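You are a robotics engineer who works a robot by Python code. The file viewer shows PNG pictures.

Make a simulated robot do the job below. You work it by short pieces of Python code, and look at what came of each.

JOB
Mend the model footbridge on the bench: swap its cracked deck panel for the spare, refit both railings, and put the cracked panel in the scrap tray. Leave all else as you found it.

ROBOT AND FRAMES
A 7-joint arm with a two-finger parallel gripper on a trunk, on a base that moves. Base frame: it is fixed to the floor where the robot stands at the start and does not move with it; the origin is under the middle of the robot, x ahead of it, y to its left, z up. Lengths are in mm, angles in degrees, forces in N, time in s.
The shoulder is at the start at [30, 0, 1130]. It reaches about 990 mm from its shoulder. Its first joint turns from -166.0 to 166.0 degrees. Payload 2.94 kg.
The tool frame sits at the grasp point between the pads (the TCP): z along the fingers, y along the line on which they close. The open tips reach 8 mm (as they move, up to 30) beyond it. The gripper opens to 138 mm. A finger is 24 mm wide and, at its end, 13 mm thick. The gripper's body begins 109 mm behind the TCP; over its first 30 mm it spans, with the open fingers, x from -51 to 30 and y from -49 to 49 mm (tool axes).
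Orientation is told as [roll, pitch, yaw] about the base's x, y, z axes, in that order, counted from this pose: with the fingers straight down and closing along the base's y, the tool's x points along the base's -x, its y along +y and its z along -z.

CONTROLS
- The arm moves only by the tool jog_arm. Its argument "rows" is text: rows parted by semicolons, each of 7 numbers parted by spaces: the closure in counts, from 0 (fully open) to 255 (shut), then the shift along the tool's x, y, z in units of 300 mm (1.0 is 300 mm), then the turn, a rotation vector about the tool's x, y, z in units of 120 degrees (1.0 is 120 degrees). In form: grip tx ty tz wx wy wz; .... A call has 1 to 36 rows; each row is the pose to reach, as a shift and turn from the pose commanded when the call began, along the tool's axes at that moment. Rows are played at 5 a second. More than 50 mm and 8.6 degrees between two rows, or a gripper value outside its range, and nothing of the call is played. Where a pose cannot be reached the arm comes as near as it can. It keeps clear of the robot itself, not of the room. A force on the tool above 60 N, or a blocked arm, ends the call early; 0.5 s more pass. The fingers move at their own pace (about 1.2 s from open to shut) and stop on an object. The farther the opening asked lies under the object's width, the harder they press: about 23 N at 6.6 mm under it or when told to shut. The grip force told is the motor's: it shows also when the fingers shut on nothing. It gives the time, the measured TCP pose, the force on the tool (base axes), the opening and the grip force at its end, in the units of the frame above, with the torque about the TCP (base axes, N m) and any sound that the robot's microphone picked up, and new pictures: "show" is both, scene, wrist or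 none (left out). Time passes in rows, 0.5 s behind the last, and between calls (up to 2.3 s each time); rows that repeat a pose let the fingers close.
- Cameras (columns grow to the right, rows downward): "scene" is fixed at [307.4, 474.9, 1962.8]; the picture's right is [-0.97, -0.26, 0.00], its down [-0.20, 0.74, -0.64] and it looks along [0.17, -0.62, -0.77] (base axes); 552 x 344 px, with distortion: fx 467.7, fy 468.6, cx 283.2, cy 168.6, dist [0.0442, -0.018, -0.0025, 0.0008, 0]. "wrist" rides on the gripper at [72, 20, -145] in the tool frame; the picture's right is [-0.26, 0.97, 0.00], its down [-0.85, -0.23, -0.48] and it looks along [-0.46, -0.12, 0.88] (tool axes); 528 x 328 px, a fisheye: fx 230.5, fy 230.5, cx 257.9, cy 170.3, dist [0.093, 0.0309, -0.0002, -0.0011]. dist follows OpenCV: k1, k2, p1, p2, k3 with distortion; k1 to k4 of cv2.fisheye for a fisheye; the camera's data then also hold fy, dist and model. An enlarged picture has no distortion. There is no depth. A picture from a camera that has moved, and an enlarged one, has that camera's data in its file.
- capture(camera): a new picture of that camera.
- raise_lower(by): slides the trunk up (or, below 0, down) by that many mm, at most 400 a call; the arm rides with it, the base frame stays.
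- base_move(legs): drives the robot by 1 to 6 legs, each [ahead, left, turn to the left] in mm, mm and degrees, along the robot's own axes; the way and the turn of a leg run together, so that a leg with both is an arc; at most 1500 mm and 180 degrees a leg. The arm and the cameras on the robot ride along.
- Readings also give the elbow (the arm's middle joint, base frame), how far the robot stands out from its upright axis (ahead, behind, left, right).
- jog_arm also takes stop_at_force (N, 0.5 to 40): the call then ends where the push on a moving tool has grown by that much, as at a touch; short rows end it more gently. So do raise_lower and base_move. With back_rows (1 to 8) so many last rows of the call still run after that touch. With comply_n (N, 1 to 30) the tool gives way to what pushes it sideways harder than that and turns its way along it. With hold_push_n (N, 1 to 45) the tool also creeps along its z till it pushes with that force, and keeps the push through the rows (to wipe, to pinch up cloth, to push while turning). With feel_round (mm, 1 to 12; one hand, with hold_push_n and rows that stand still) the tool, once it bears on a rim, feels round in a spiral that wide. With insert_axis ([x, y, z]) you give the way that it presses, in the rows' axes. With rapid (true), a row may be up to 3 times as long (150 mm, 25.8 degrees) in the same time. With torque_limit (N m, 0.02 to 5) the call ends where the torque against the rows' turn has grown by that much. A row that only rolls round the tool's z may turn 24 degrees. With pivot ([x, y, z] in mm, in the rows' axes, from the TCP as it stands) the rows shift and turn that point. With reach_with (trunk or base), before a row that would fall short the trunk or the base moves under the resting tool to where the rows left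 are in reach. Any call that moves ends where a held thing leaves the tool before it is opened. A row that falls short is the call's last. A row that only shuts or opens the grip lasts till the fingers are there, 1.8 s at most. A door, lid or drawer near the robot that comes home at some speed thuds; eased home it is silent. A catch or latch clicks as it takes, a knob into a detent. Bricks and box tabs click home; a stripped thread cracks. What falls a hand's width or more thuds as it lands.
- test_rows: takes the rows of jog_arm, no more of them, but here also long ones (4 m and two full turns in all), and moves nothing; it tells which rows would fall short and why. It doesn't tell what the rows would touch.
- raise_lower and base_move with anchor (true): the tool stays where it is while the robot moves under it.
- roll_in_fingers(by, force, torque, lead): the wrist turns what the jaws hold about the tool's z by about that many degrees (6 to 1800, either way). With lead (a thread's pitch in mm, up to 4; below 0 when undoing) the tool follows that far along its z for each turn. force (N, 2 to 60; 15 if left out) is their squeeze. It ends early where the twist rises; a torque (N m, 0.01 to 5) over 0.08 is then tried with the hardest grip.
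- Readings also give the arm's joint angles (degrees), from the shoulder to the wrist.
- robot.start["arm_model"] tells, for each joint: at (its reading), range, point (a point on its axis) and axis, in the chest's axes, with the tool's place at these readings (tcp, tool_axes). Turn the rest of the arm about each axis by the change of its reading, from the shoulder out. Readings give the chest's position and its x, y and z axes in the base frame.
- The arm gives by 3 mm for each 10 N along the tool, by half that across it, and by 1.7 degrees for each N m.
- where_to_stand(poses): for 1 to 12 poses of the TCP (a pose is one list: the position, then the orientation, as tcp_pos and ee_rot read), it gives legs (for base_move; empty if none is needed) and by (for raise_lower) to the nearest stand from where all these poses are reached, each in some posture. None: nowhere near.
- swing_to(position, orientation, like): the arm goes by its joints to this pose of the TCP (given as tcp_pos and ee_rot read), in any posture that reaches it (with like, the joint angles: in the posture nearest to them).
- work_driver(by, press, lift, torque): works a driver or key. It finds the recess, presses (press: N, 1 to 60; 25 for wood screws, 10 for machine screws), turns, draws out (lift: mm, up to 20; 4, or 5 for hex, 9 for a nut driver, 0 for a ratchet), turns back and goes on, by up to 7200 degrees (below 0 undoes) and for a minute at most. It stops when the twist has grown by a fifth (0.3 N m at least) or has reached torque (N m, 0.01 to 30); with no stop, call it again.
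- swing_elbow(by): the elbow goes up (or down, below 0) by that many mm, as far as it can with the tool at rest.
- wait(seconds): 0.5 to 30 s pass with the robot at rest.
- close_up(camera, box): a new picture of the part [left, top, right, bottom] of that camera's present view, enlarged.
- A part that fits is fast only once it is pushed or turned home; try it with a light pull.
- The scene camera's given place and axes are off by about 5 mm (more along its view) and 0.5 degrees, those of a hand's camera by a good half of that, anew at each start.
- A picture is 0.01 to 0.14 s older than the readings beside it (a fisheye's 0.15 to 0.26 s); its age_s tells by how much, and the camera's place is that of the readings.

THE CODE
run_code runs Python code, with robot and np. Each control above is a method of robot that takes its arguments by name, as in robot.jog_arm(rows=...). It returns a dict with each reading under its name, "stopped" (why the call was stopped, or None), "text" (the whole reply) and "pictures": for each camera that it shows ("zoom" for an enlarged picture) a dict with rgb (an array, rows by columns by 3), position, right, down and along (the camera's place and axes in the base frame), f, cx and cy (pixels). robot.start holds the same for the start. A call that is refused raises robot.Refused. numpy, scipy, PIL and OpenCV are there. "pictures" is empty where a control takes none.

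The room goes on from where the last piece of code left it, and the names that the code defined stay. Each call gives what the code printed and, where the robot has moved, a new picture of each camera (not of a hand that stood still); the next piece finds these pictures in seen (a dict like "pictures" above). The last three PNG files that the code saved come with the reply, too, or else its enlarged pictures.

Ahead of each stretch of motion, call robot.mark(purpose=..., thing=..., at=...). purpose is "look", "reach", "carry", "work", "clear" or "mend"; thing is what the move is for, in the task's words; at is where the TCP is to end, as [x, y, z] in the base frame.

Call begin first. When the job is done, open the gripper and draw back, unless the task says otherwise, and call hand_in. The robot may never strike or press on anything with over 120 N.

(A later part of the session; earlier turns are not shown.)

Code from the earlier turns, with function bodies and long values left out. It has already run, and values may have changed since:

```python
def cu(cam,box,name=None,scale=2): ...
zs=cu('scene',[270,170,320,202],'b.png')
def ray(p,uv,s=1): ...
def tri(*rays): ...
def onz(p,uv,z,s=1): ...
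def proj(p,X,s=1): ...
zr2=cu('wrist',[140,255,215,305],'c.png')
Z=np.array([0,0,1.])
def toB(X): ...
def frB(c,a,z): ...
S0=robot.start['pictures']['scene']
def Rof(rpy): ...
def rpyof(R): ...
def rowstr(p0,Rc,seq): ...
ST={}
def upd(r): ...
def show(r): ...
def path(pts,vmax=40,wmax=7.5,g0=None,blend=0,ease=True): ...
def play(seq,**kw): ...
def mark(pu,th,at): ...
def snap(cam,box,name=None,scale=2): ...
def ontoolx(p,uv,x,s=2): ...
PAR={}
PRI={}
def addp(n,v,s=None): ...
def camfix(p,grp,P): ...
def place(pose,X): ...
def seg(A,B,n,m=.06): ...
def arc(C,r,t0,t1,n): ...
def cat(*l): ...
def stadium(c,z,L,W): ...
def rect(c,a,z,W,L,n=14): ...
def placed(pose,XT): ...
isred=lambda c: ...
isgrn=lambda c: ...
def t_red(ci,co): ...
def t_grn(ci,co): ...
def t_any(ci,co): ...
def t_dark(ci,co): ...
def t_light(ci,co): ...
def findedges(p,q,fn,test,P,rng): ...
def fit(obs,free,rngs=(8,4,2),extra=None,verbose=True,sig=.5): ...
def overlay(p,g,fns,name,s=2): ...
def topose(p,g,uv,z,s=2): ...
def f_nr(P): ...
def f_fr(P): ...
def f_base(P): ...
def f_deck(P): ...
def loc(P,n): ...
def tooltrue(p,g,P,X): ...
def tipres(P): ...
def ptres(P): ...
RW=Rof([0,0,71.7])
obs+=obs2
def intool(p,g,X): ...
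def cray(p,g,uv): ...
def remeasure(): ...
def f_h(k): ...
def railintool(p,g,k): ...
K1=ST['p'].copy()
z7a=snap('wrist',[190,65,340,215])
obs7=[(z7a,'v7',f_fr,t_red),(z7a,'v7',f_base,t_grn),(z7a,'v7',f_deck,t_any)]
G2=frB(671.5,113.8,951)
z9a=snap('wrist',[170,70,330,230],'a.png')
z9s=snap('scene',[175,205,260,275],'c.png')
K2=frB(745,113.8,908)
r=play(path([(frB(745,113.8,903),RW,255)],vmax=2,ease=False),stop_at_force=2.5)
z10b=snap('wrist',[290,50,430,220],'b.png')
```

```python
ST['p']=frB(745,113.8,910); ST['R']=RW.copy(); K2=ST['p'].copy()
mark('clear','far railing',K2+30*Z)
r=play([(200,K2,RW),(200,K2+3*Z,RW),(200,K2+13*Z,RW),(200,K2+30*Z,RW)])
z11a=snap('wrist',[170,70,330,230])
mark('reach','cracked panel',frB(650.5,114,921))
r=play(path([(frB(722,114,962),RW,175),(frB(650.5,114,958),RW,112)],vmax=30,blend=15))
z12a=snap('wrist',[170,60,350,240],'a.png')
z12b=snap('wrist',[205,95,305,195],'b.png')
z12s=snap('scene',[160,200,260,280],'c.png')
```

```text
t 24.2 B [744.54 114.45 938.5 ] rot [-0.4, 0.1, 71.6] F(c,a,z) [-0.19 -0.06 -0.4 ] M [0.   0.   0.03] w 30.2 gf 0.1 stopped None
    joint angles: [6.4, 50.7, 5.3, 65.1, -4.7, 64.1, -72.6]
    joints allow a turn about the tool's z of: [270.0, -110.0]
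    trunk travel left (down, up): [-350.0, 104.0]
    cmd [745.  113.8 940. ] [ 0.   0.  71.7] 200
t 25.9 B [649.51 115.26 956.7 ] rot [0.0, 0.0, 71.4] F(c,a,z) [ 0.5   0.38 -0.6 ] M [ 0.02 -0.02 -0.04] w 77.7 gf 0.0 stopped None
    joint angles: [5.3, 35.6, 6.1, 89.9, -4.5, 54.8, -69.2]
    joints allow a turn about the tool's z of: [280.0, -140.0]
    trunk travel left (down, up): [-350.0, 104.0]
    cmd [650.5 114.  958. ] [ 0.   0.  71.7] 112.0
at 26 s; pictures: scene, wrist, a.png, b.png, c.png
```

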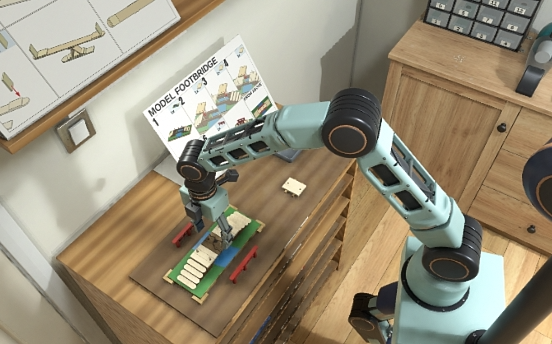

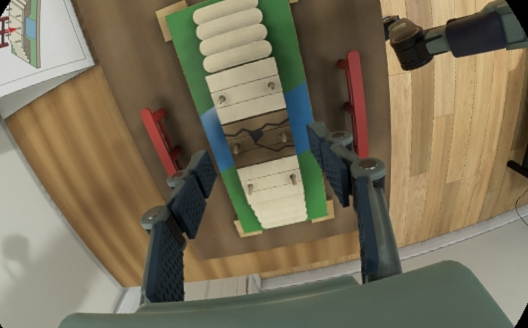

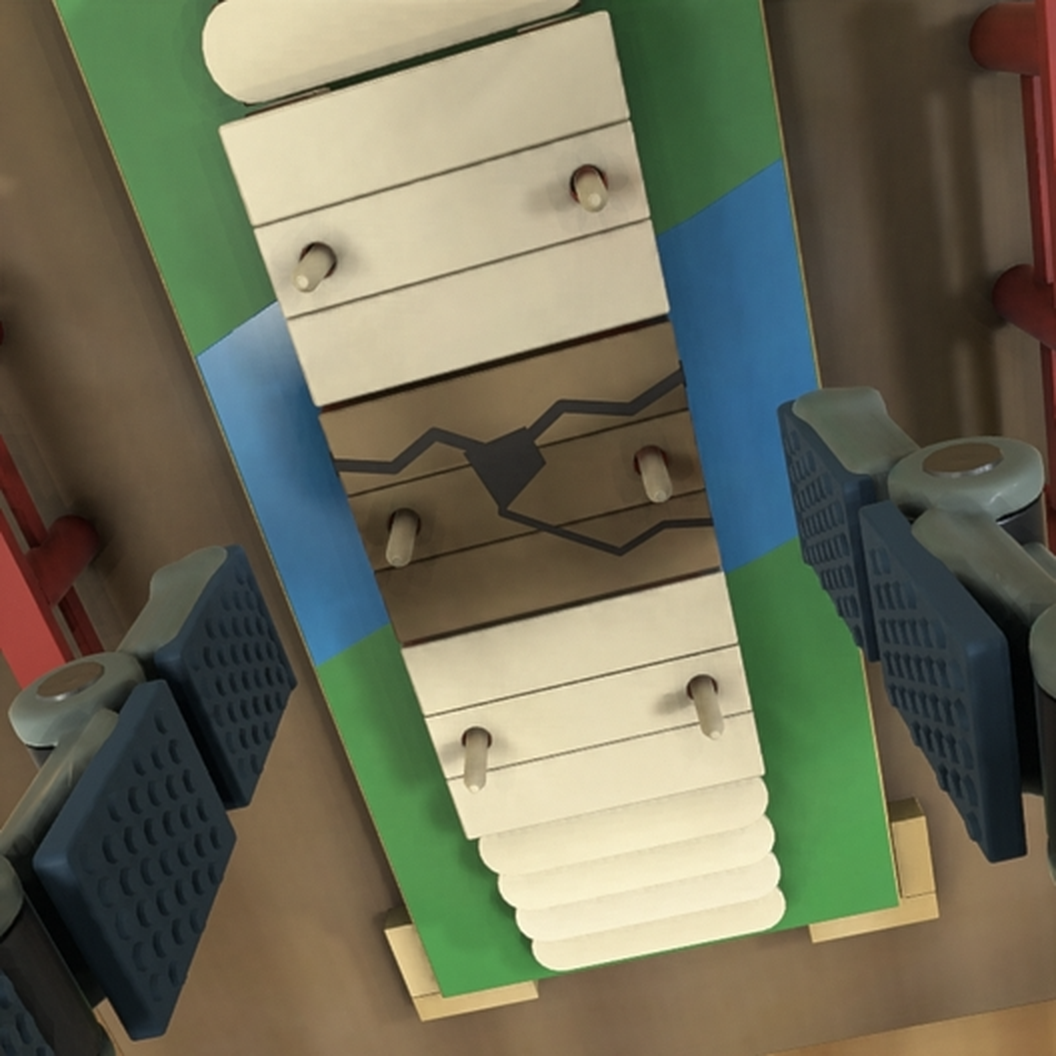

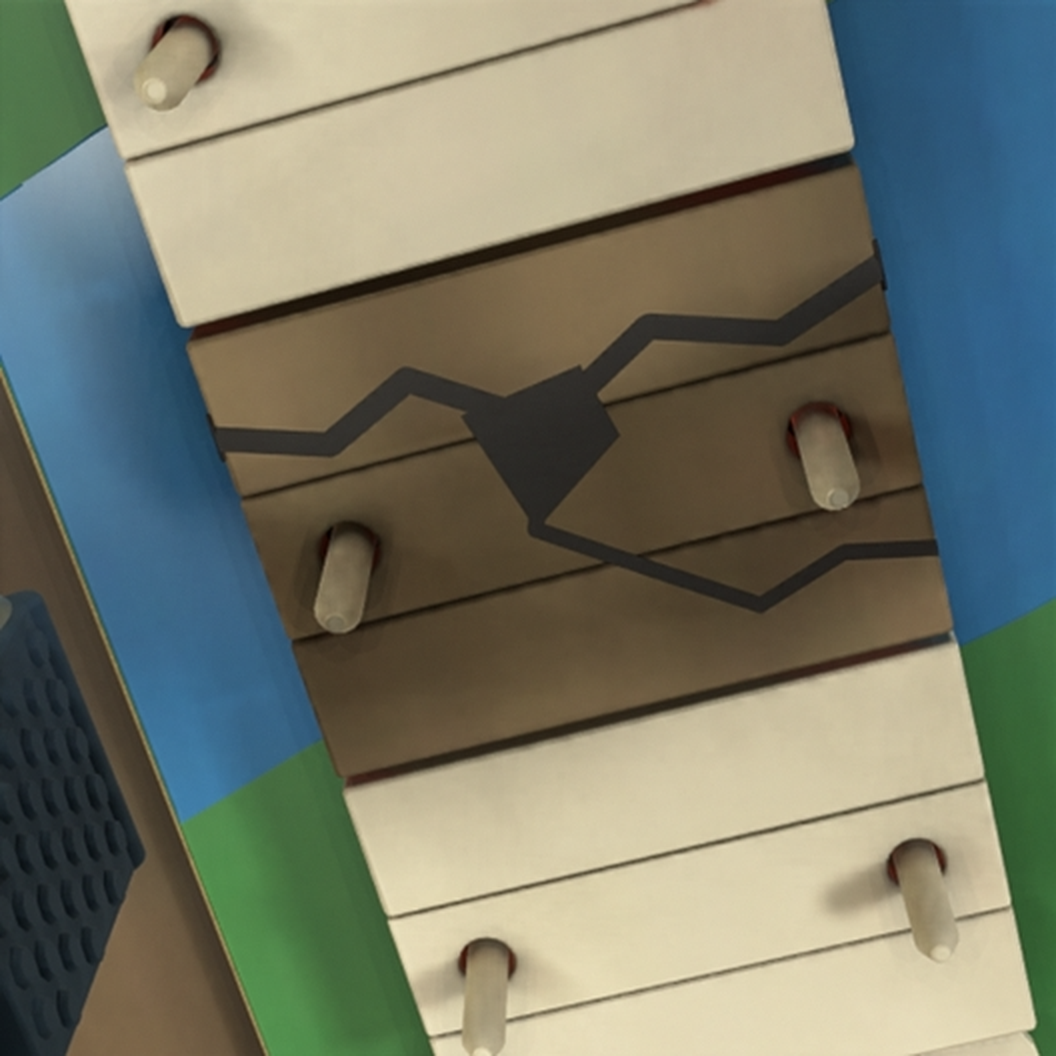

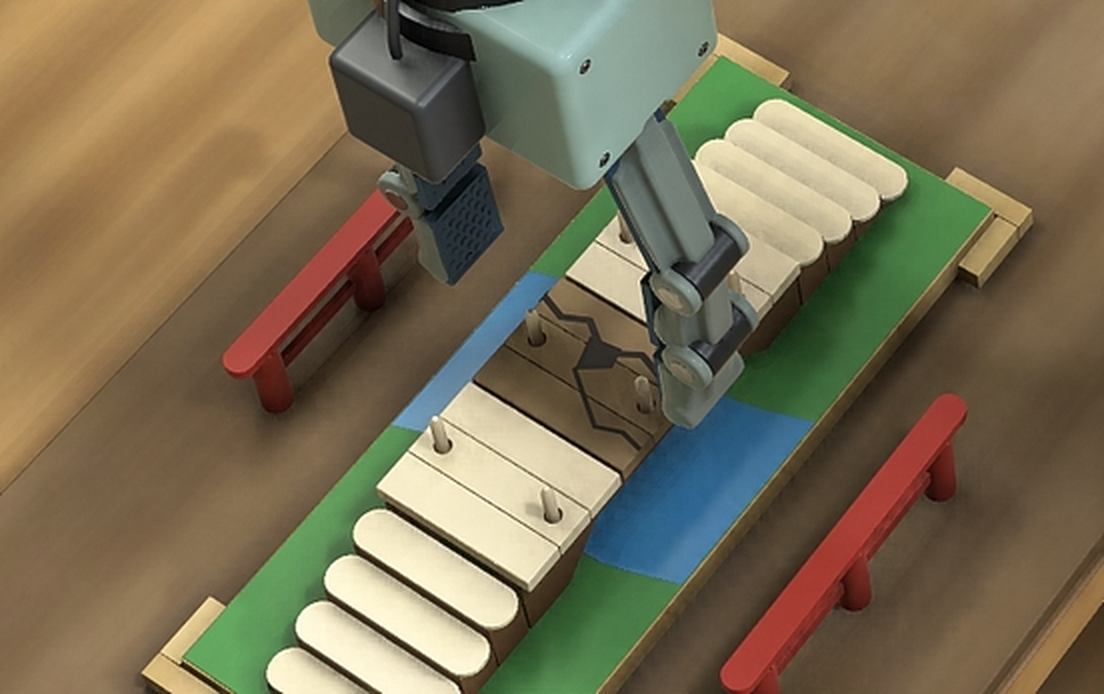

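```python
addp('pin',[21,44,17.5],[1,1,3]); addp('hole',[3.0],[.5])
for g in ('v5','v9','v10','v12'): addp(g,np.zeros(6),[.9,.9,.7,.1,.1,.15])
for g in ('v0','vA'): PRI[g]=(PRI[g][0],np.array([1.5,1.5,.7,.1,.1,.15]))
for g in ('v1','v2','v3','v4','v7'): PRI[g]=(PRI[g][0],np.array([.9,.9,.7,.1,.1,.15]))
def pinX(P,i,j,top=True): return place(P['br'],np.array([i*P['pin'][0],j*P['pin'][1],P['pin'][2] if top else 0.]))
# (i: -1 near, +1 far ; j: -1,0,1 along a)
PINS=[(z12b,'v12',{(1,-1):(154,89),(1,0):(336,621),(-1,0):(838,498),(-1,1):(939,954)}),
 (z12a,'v12',{(1,-1):(303,284),(-1,-1):(595,202),(1,0):(398,560),(-1,0):(658,494),(1,1):(474,787),(-1,1):(714,735)}),
 (z10b,'v10',{(1,-1):(523,244),(-1,-1):(978,120),(1,0):(530,640),(-1,0):(919,551),(1,1):(538,936),(-1,1):(874,870)}),
 (z9a,'v9',{(-1,-1):(818,85),(-1,0):(873,394),(-1,1):(917,651)}),
 (z9s,'scene',{(1,-1):(558,187),(-1,-1):(682,261),(1,0):(453,305),(-1,0):(580,382),(1,1):(344,428),(-1,1):(472,508)})]
HOLES=[(z12b,'v12',{(1,-1):(186,48),(1,0):(349,551),(-1,0):(819,433),(-1,1):(917,865),(1,1):(487,964)}),
 (z10b,'v10',{(1,-1):(459,235),(-1,-1):(856,123),(1,0):(474,596),(-1,0):(817,513),(1,1):(486,873),(-1,1):(790,808)}),
 (z9a,'v9',{(-1,-1):(802,71),(-1,0):(853,364),(-1,1):(898,609)}),
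 (z9s,'scene',{(1,-1):(565,219),(-1,-1):(688,294),(1,0):(461,338),(-1,0):(585,415),(1,1):(352,460),(-1,1):(478,540)})]
def pinres(P):
    l=[(proj(camfix(p,g,P),pinX(P,*k),2)[0]-uv)/1.5 for p,g,d in PINS for k,uv in d.items()]
    l+=[(proj(camfix(p,g,P),pinX(P,*k,False),2)[0]-uv)/1.5 for p,g,d in HOLES for k,uv in d.items()]
    return np.concatenate(l)
addp('tip78',[19],[6])
def tip2(P):
    hx=P['tip'][1]; w=77.7/2+P['gap'][0]; zt_=P['tip78'][0]; l=[]
    for p,g,X,uv,sg in [(z12a,'v12',(hx,-w,zt_),(243,546),2.5),(z12a,'v12',(-hx,-w,zt_),(297,684),3),(z12a,'v12',(hx,w,zt_),(779,405),2.5),(z12s,'scene',(-hx,-w,zt_),(452,284),3),(z12s,'scene',(hx,-w,zt_),(505,231),3)]:
        l.append((proj(camfix(p,g,P),tooltrue(z12a,'v12',P,X),2)[0]-uv)/sg)
    return np.concatenate(l)
allres=lambda P: np.concatenate([ptres(P),pinres(P),tip2(P)])
M=fit(obs[:1],['v9','v10','v12','pin','tip78'],rngs=(.3,),extra=allres)
free=['wc','sc','v0','vA','v1','v2','v7','v9','v10','v12','br','rail','pan','base','tip','gap','pin','tip78']
obs+=[(z7a,'v7',f_fr,t_red),(z7a,'v7',f_base,t_grn),(z12a,'v12',f_base,t_grn),(z10b,'v10',f_base,t_grn),(z9a,'v9',f_base,t_grn),(z12s,'scene',f_base,t_grn)]
M=fit(obs,free,rngs=(2,1.5),extra=allres)
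print(np.abs(pinres(PAR)).max(),pinres(PAR).std(),tip2(PAR))
print('pins in tool',intool(z12a,'v12',pinX(PAR,-1,0,False)),intool(z12a,'v12',pinX(PAR,1,0,False)))
gz=PAR['br'][2]-PAR['base'][2]
print('abutment foot',topose(zr2,'v0',(900,183),gz),topose(zr2,'v0',(345,159),gz),topose(z10b,'v10',(328,200),gz))
```

```text
n/med px [(69, 0.07)]
v9 [ 0.18 -1.39  0.79  0.   -0.01 -0.03]
v10 [ 0.76 -1.3  -0.88 -0.05 -0.   -0.03]
v12 [-1.03 -0.55 -0.63 -0.12 -0.    0.07]
pin [21.21 44.47 16.34]
tip78 [21.72]
n/med px [(75, 0.07), (75, 0.09), (75, 0.24), (75, 0.18), (74, 0.1), (74, 0.1), (65, 0.27), (51, 0.22), (44, 0.31), (38, 0.08), (39, 0.17), (37, 0.1), (18, 0.11), (21, 0.16), (61, 0.21), (38, 0.38), (14, 0.14), (59, 0.26), (20, 0.28), (30, 0.23), (19, 0.08), (15, 0.14), (56, 0.46)]
wc [-3.05  2.28  2.22  0.51  0.17 -0.06]
sc [-3.49 -8.93  2.5  -0.04 -0.05  0.17]
v0 [ 1.85 -1.08  0.34 -0.13  0.1   0.08]
vA [-2.07  2.62 -0.49 -0.03  0.06  0.01]
v1 [-0.15 -0.81 -1.29  0.04  0.13  0.01]
v2 [ 0.54  0.67  1.36 -0.    0.04 -0.07]
v7 [ 0.64  0.71  0.43  0.08 -0.09  0.07]
v9 [-0.   -0.69  0.8   0.02  0.01  0.  ]
v10 [-0.18 -0.35 -0.46 -0.04 -0.03 -0.07]
v12 [-0.94  0.13 -0.79  0.04  0.08  0.06]
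br [649.19 115.48 908.54   0.24]
rail [ 20.96  35.94 113.89  10.33]
pan [57.94 42.41 43.81]
base [108.86 259.8   30.12]
tip [21.14 11.84]
gap [0.46]
pin [20.99 44.06 16.01]
tip78 [20.05]
1.9829158300888896 0.8479157710962844 [2.37 0.43 2.22 0.26 3.21 2.11 0.82 2.41 0.19 1.29]
pins in tool [-0.4 20.3 47.4] [ -0.38 -21.68  47.34]
abutment foot [624.14 163.96 878.42] [624.42  67.99 878.42] [675.    68.22 878.42]
at 26 s; pictures: none, as the robot has not moved
```

```python
G3=frB(650.6,114.2,923)
mark('reach','cracked panel',G3)
r=play(path([(G3,RW,125)],vmax=15)+[(172,G3,RW)]*3)
z13a=snap('wrist',[180,70,340,230],'a.png')
z13s=snap('scene',[175,205,260,275],'b.png')
```

```text
t 28.5 B [650.43 113.47 922.5 ] rot [0.1, 0.0, 71.4] F(c,a,z) [-0.41  0.28  0.  ] M [-0.01 -0.    0.01] w 57.6 gf 22.6 stopped None
    mean force: [0.08, 0.09, -0.43]
    joint angles: [5.2, 38.5, 6.0, 91.2, -4.9, 50.7, -69.0]
    joints allow a turn about the tool's z of: [280.0, -140.0]
    trunk travel left (down, up): [-350.0, 104.0]
    cmd [650.6 114.2 923. ] [ 0.   0.  71.7] 172
at 29 s; pictures: scene, wrist, a.png, b.png
```

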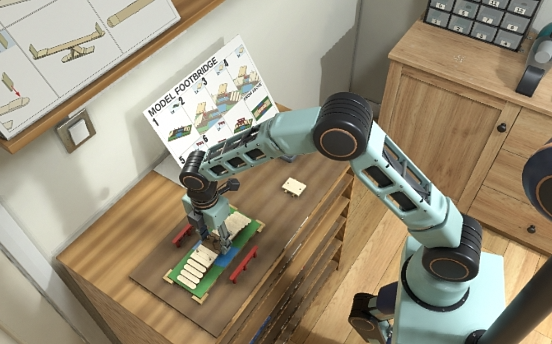

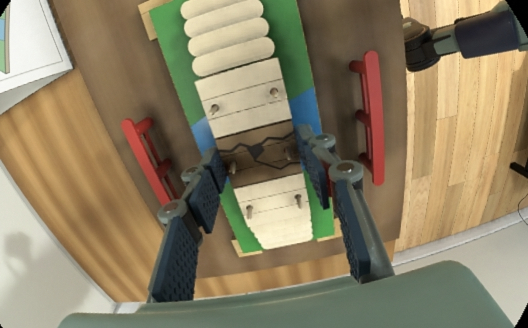

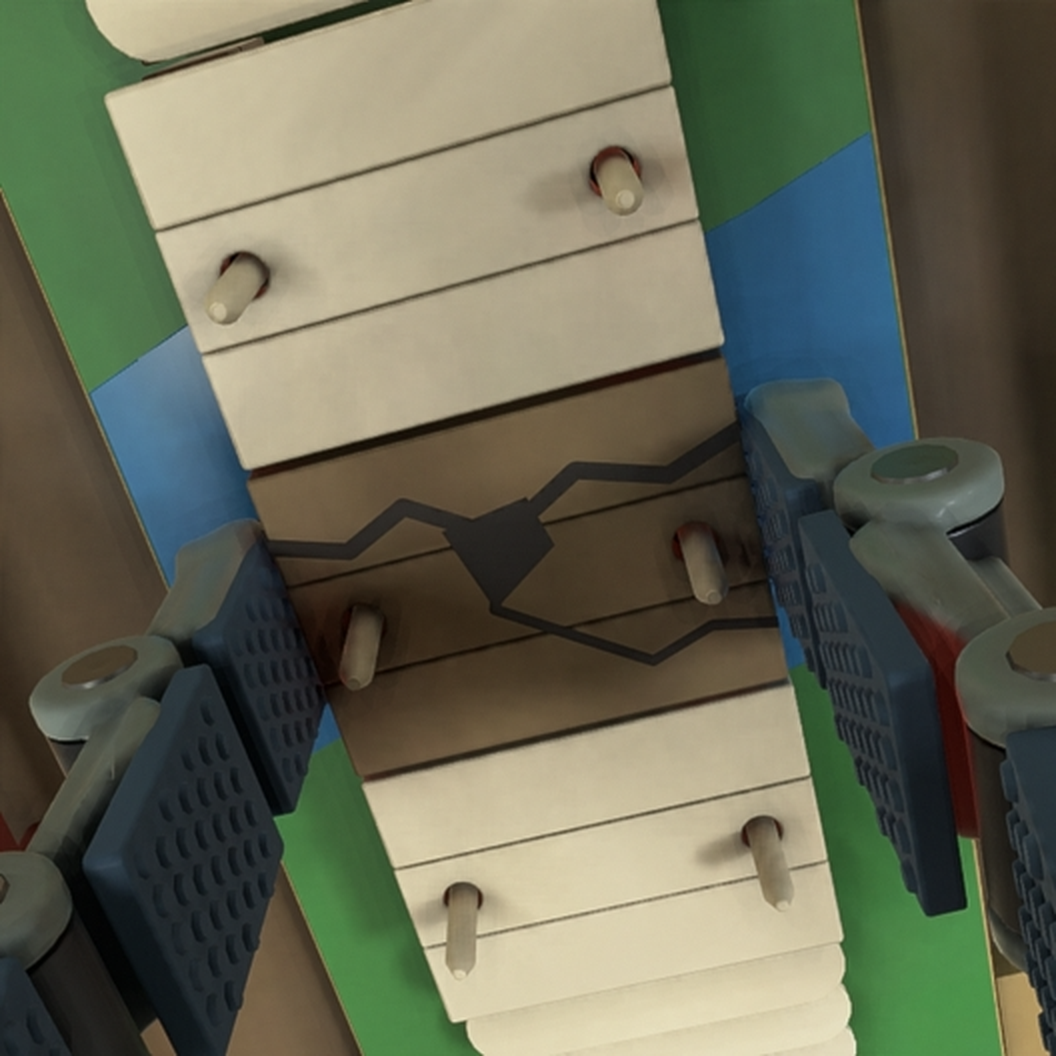

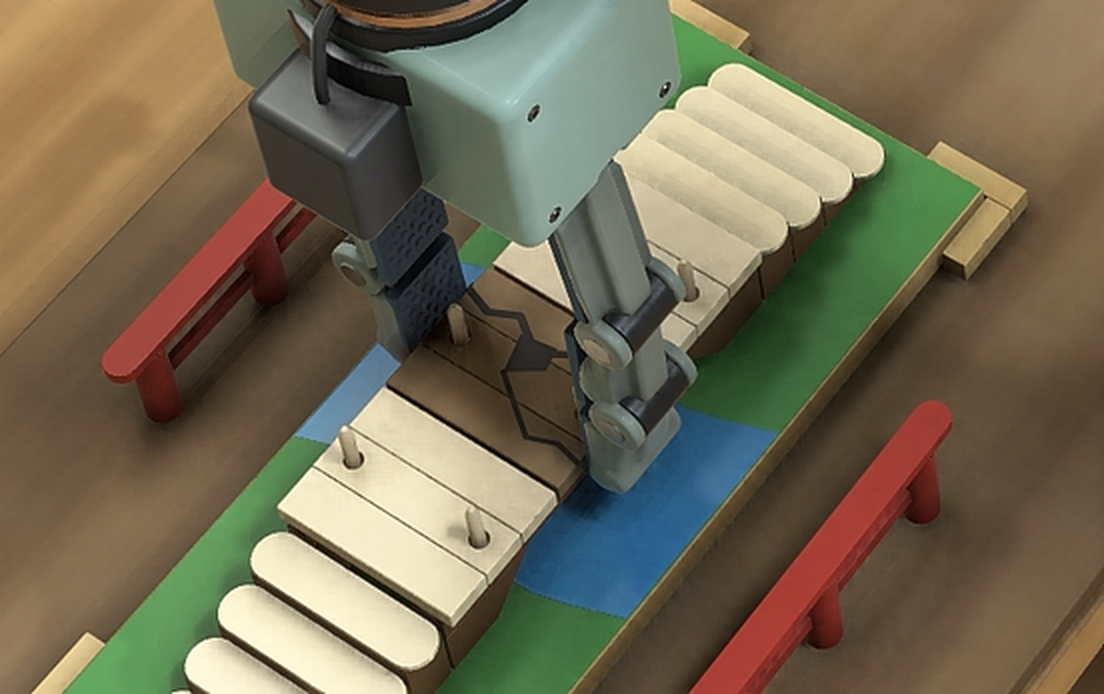

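```python
mark('work','cracked panel',G3+30*Z)
r=play(path([(G3+30*Z,RW,172)],vmax=10,ease=False),stop_at_force=12)
z14a=snap('wrist',[180,70,340,230],'a.png')
z14s=snap('scene',[175,205,260,275],'b.png')
remeasure()
print('sheet',topose(S0,'scene',(280,115),857,1),topose(S0,'scene',(200,197),857,1))
```

```text
t 30.1 B [649.79 115.04 951.7 ] rot [0.1, 0.0, 71.4] F(c,a,z) [ 0.89 -0.12  0.2 ] M [ 0.02 -0.02  0.02] w 57.6 gf 22.9 stopped None
    joint angles: [5.4, 36.1, 6.3, 89.9, -4.6, 54.4, -69.1]
    joints allow a turn about the tool's z of: [280.0, -140.0]
    trunk travel left (down, up): [-350.0, 104.0]
    cmd [650.6 114.2 953. ] [ 0.   0.  71.7] 172.0
spare hole near [ 569.34 -175.33  880.18] [0.05, 0.05]
spare hole far [ 611.3  -175.22  879.98] [0.12, 0.12]
mat corner [504.47 293.95 864.97] [0.21, 0.21]
green near [593.71 244.59 878.88] [0.01, 0.01]
bracket top [583.89 252.42 877.08] [0.94, 0.94]
bracket bot [585.09 253.22 867.32] [0.11, 0.11]
tray near +y [ 654.22 -253.44  886.97] [1.07, 1.07]
tray near -y [ 655.28 -378.07  887.76] [1.1, 1.1]
tray far +y [ 745.53 -250.1   889.7 ] [0.14, 0.14]
tray far -y [ 747.57 -374.83  889.52] [0.73, 0.73]
sheet [ 806.27 -422.42  857.  ] [808.22  -3.25 857.  ]
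at 30 s; pictures: scene, wrist, a.png, b.png
```

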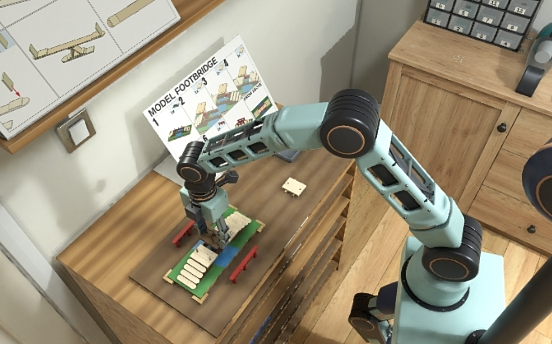

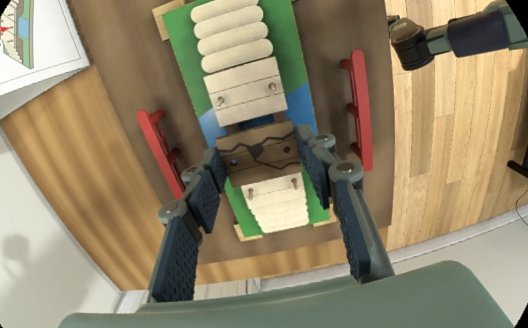

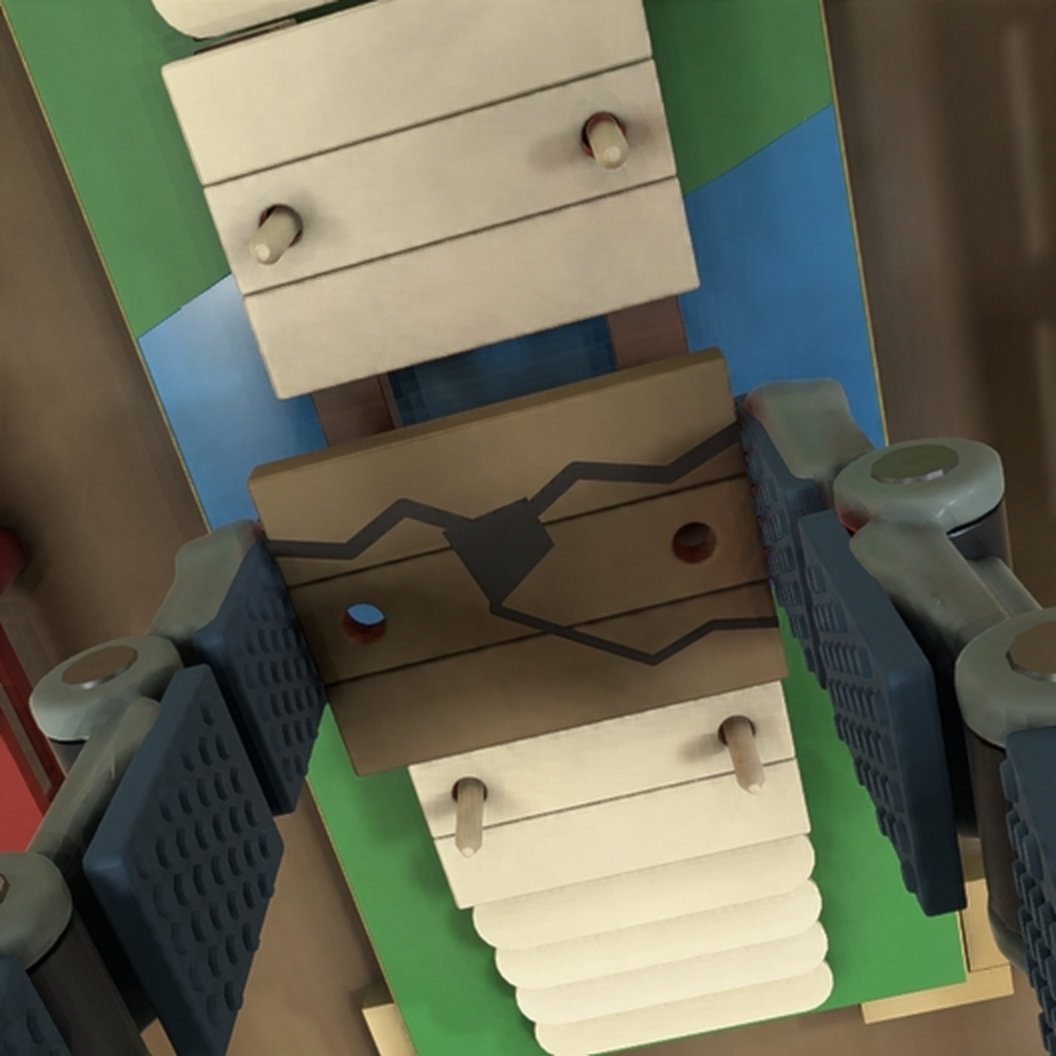

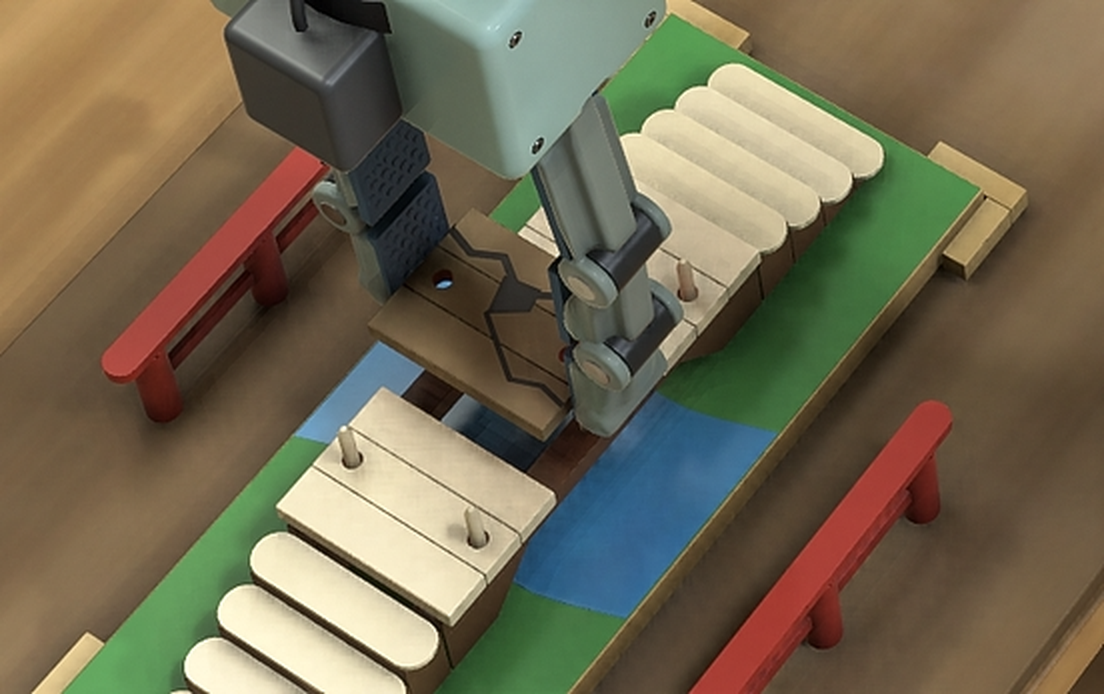

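```python
RT=Rof([0,0,71.7-65])
T1=frB(700.5,-314,890)
mark('carry','cracked panel',T1)
seq=path([(frB(656,65,972),Rof([0,0,66]),172),(frB(698,-290,962),RT,172),(frB(700.5,-314,917),RT,172)],vmax=42,blend=25)
print(len(seq),robot.test_rows(rows=rowstr(ST['p'],ST['R'],seq))['text'])
r=play(seq)
z15a=snap('wrist',[150,60,370,260],'a.png')
z15s=snap('scene',[245,105,335,205],'b.png')
z15b=snap('scene',[175,205,260,275],'c.png')
```

```text
13 every row is in reach
t 33.0 B [ 699.89 -312.63  916.6 ] rot [0.0, 0.1, 6.7] F(c,a,z) [-0.01  0.95  0.2 ] M [-0.03  0.01  0.01] w 57.6 gf 22.6 stopped None
    joint angles: [38.4, 51.6, -9.7, 67.9, 8.6, 61.3, -55.1]
    joints allow a turn about the tool's z of: [250.0, -140.0]
    trunk travel left (down, up): [-350.0, 104.0]
    cmd [ 700.5 -314.   917. ] [0.  0.  6.7] 172.0
at 33 s; pictures: scene, wrist, a.png, b.png, c.png
```

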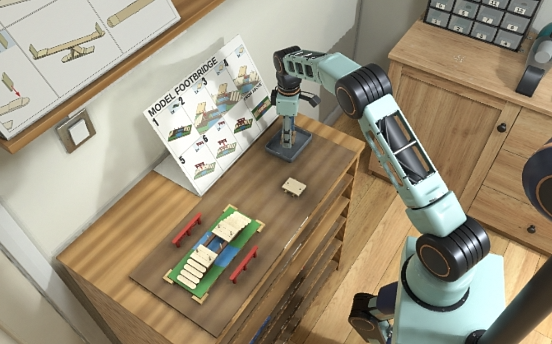

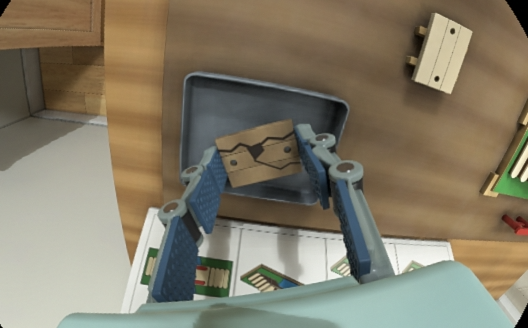

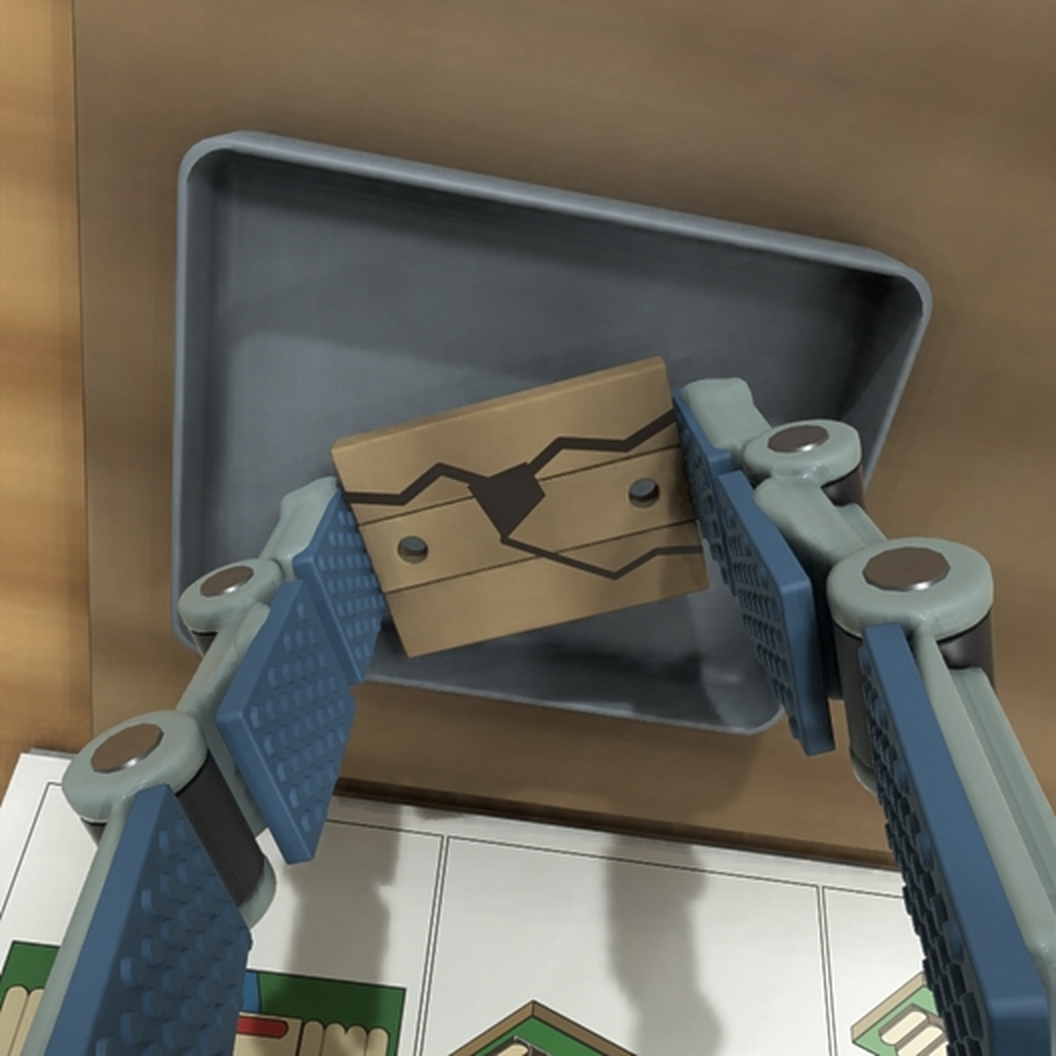

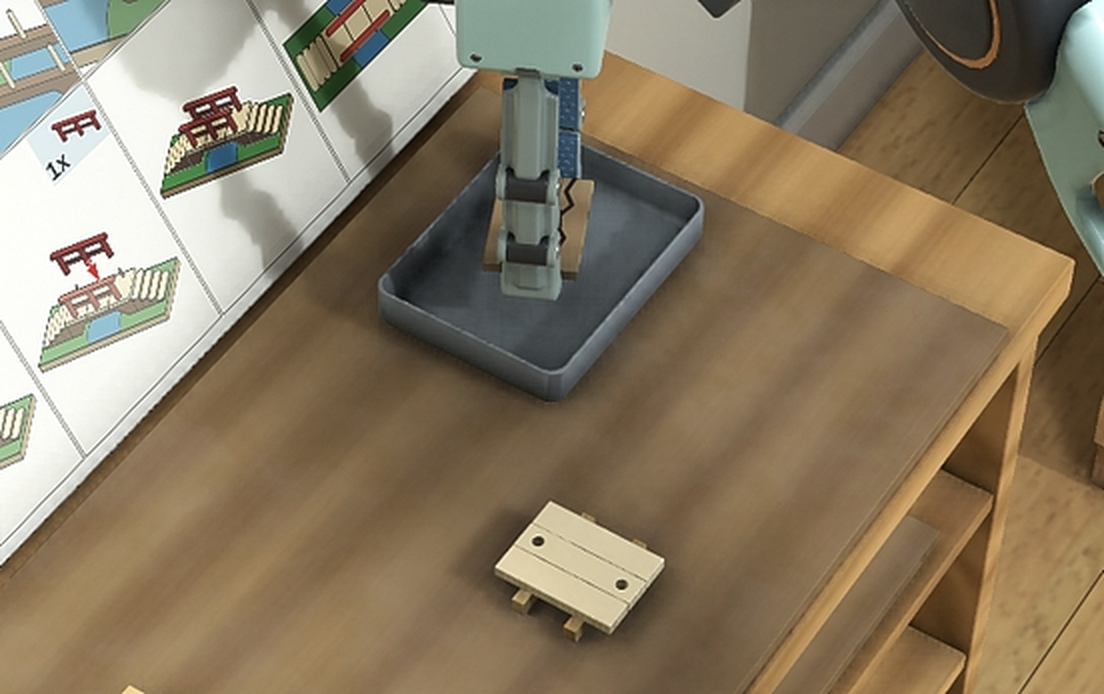

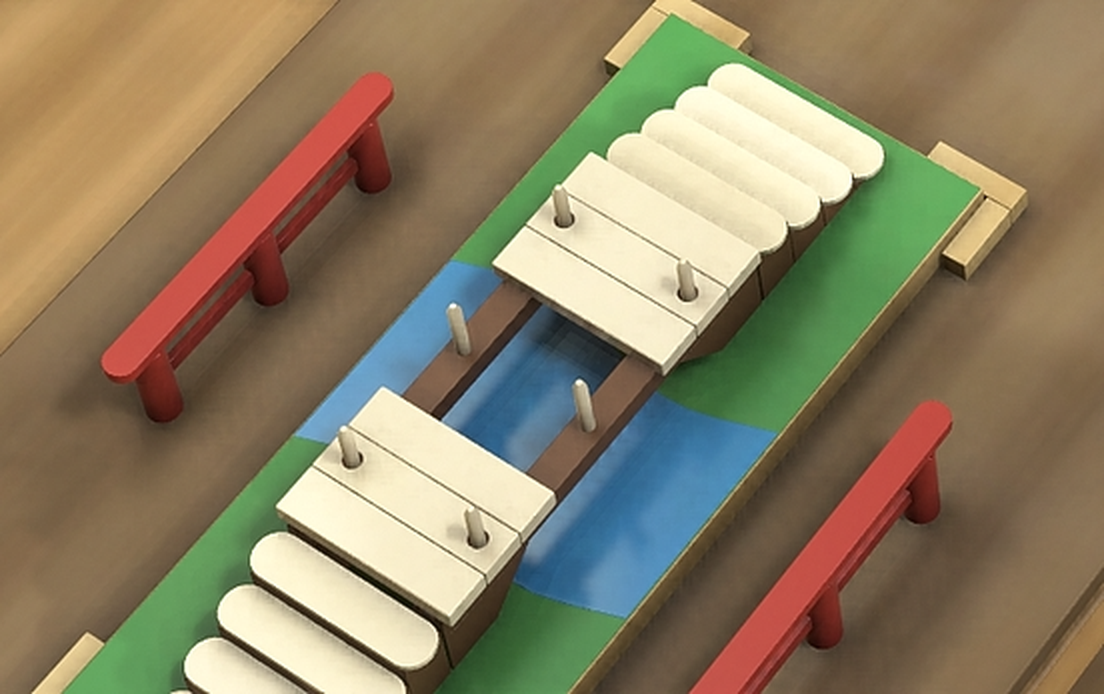

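```python
z15c=snap('wrist',[395,0,490,105],'b.png')
r=play(path([(frB(700.5,-314,897),RT,172)],vmax=5,ease=False)+[(172,frB(700.5,-314,z),RT) for z in (894.5,892,889.5,887,884.5)],stop_at_force=3)
z16a=snap('wrist',[150,60,370,260],'a.png')
```

```text
t 35.0 B [ 700.56 -313.04  894.  ] rot [0.0, 0.1, 6.7] F(c,a,z) [-0.03 -0.54 -0.8 ] M [ 0.02 -0.03 -0.04] w 57.6 gf 23.0 stopped stopped in row 7: the force on the tool changed by as much as was asked; the commanded pose now lies on the row's line, as far along as the tool got
    joint angles: [37.8, 53.4, -10.7, 68.5, 9.9, 59.0, -55.9]
    joints allow a turn about the tool's z of: [250.0, -140.0]
    trunk travel left (down, up): [-350.0, 104.0]
    stopped in row 7: the force on the tool changed by as much as was asked; the commanded pose now lies on the row's line, as far along as the tool got
    cmd [ 700.56 -313.04  894.  ] [0.  0.1 6.7] 172
at 35 s; pictures: scene, wrist, b.png, a.png
```

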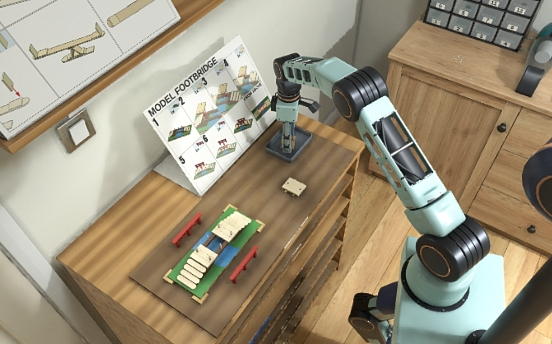

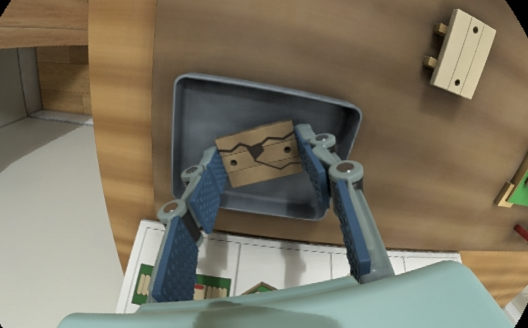

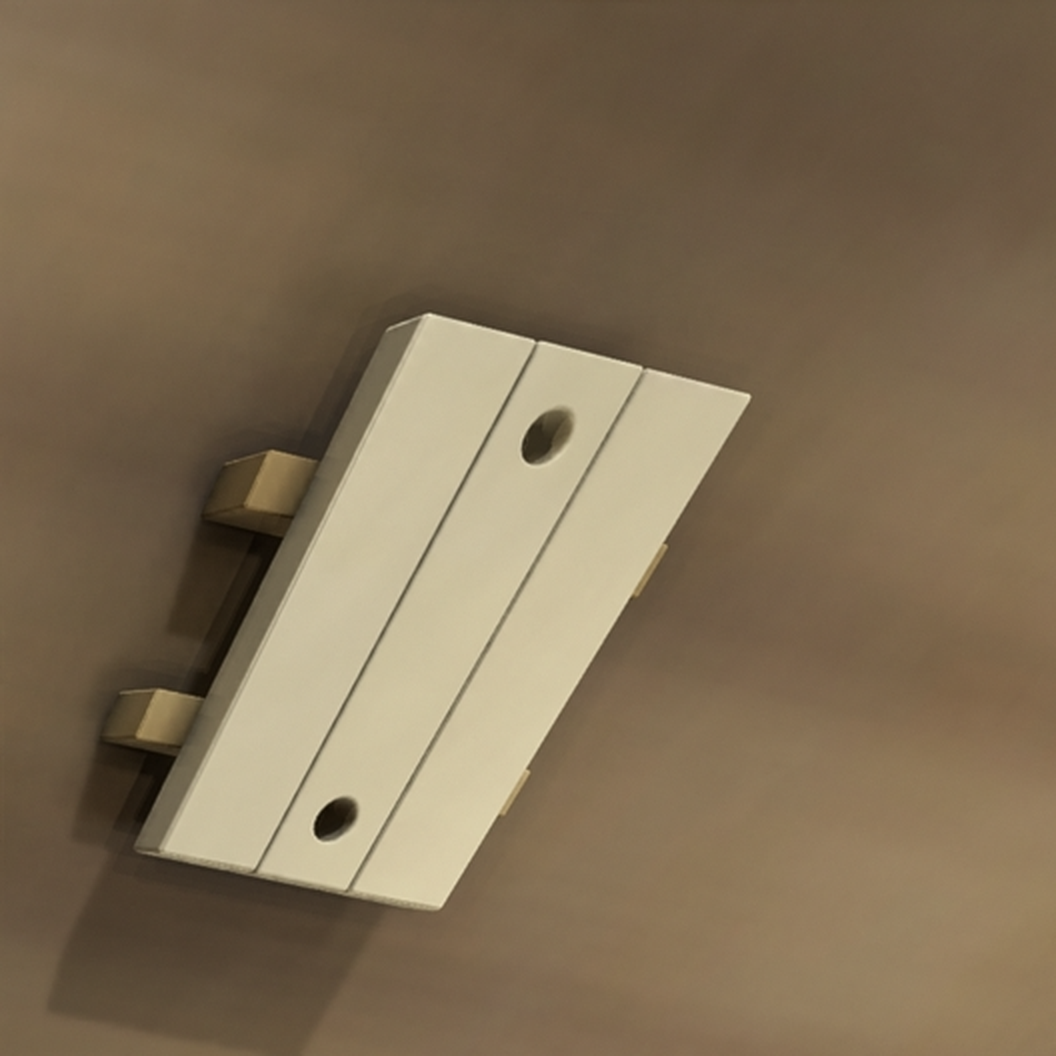

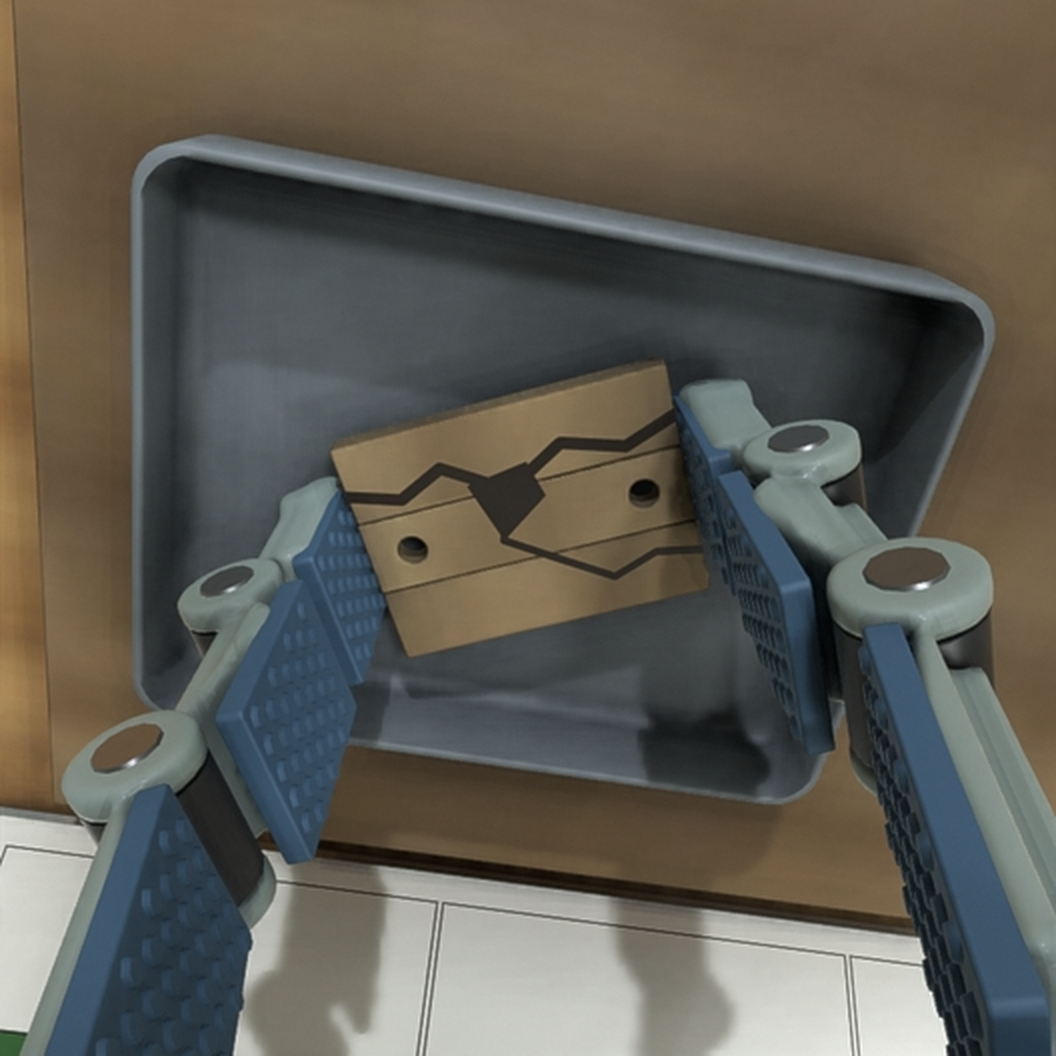

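```python
addp('v15',np.zeros(6),[.9,.9,.7,.1,.1,.15])
hn,e1=tri(cray(zs,'scene',(660,416)),cray(z15c,'v15',(549,435))); hf,e2=tri(cray(zs,'scene',(400,282)),cray(z15c,'v15',(336,818)))
print(toB(hn),e1,toB(hf),e2)
SP=toB((hn+hf)/2); d=toB(hf-hn); print(SP,np.degrees(np.arctan2(d[1],d[0])),np.linalg.norm(d))
assert np.linalg.norm(SP-[590.3,-175.3,880])<6
ST['p']=frB(700.5,-314,894.3); ST['R']=RT.copy(); T1=ST['p'].copy()
mark('clear','cracked panel',T1+35*Z)
r=play([(128,T1,RT),(128,T1+4*Z,RT),(128,T1+16*Z,RT),(128,T1+35*Z,RT)])
H4=frB(SP[0]+1,SP[1]-1,928)
mark('reach','spare panel',H4-33*Z)
r=play(path([(frB(680,-290,940),Rof([0,0,17]),124),(H4,RW,112)],vmax=35,blend=15))
z17a=snap('wrist',[205,95,305,195],'a.png')
z17s=snap('scene',[245,105,335,205],'b.png')
```

```text
[ 568.6  -175.48  880.41] [0.67, 0.67] [ 610.32 -175.27  880.31] [0.77, 0.77]
[ 589.46 -175.38  880.36] 0.28093790417792436 41.7195021692903
t 36.4 B [ 700.4  -313.19  929.  ] rot [-0.1, 0.0, 6.7] F(c,a,z) [-0.35  0.41 -0.6 ] M [0.01 0.   0.  ] w 68.3 gf 0.1 stopped None
    joint angles: [37.7, 50.5, -10.9, 67.7, 9.3, 62.6, -55.6]
    joints allow a turn about the tool's z of: [250.0, -140.0]
    trunk travel left (down, up): [-350.0, 104.0]
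    cmd [ 700.5 -314.   929.3] [0.  0.  6.7] 128
t 39.3 B [ 589.38 -175.42  927.2 ] rot [0.2, -0.1, 71.8] F(c,a,z) [ 0.28  0.41 -0.4 ] M [-0.01 -0.03  0.02] w 77.0 gf 0.1 stopped None
    joint angles: [38.0, 29.2, 4.8, 106.8, -3.5, 44.3, -103.2]
    joints allow a turn about the tool's z of: [330.0, -110.0]
    trunk travel left (down, up): [-350.0, 104.0]
    cmd [ 590.46 -176.38  928.  ] [ 0.   0.  71.7] 112.0
at 39 s; pictures: scene, wrist, a.png, b.png
```

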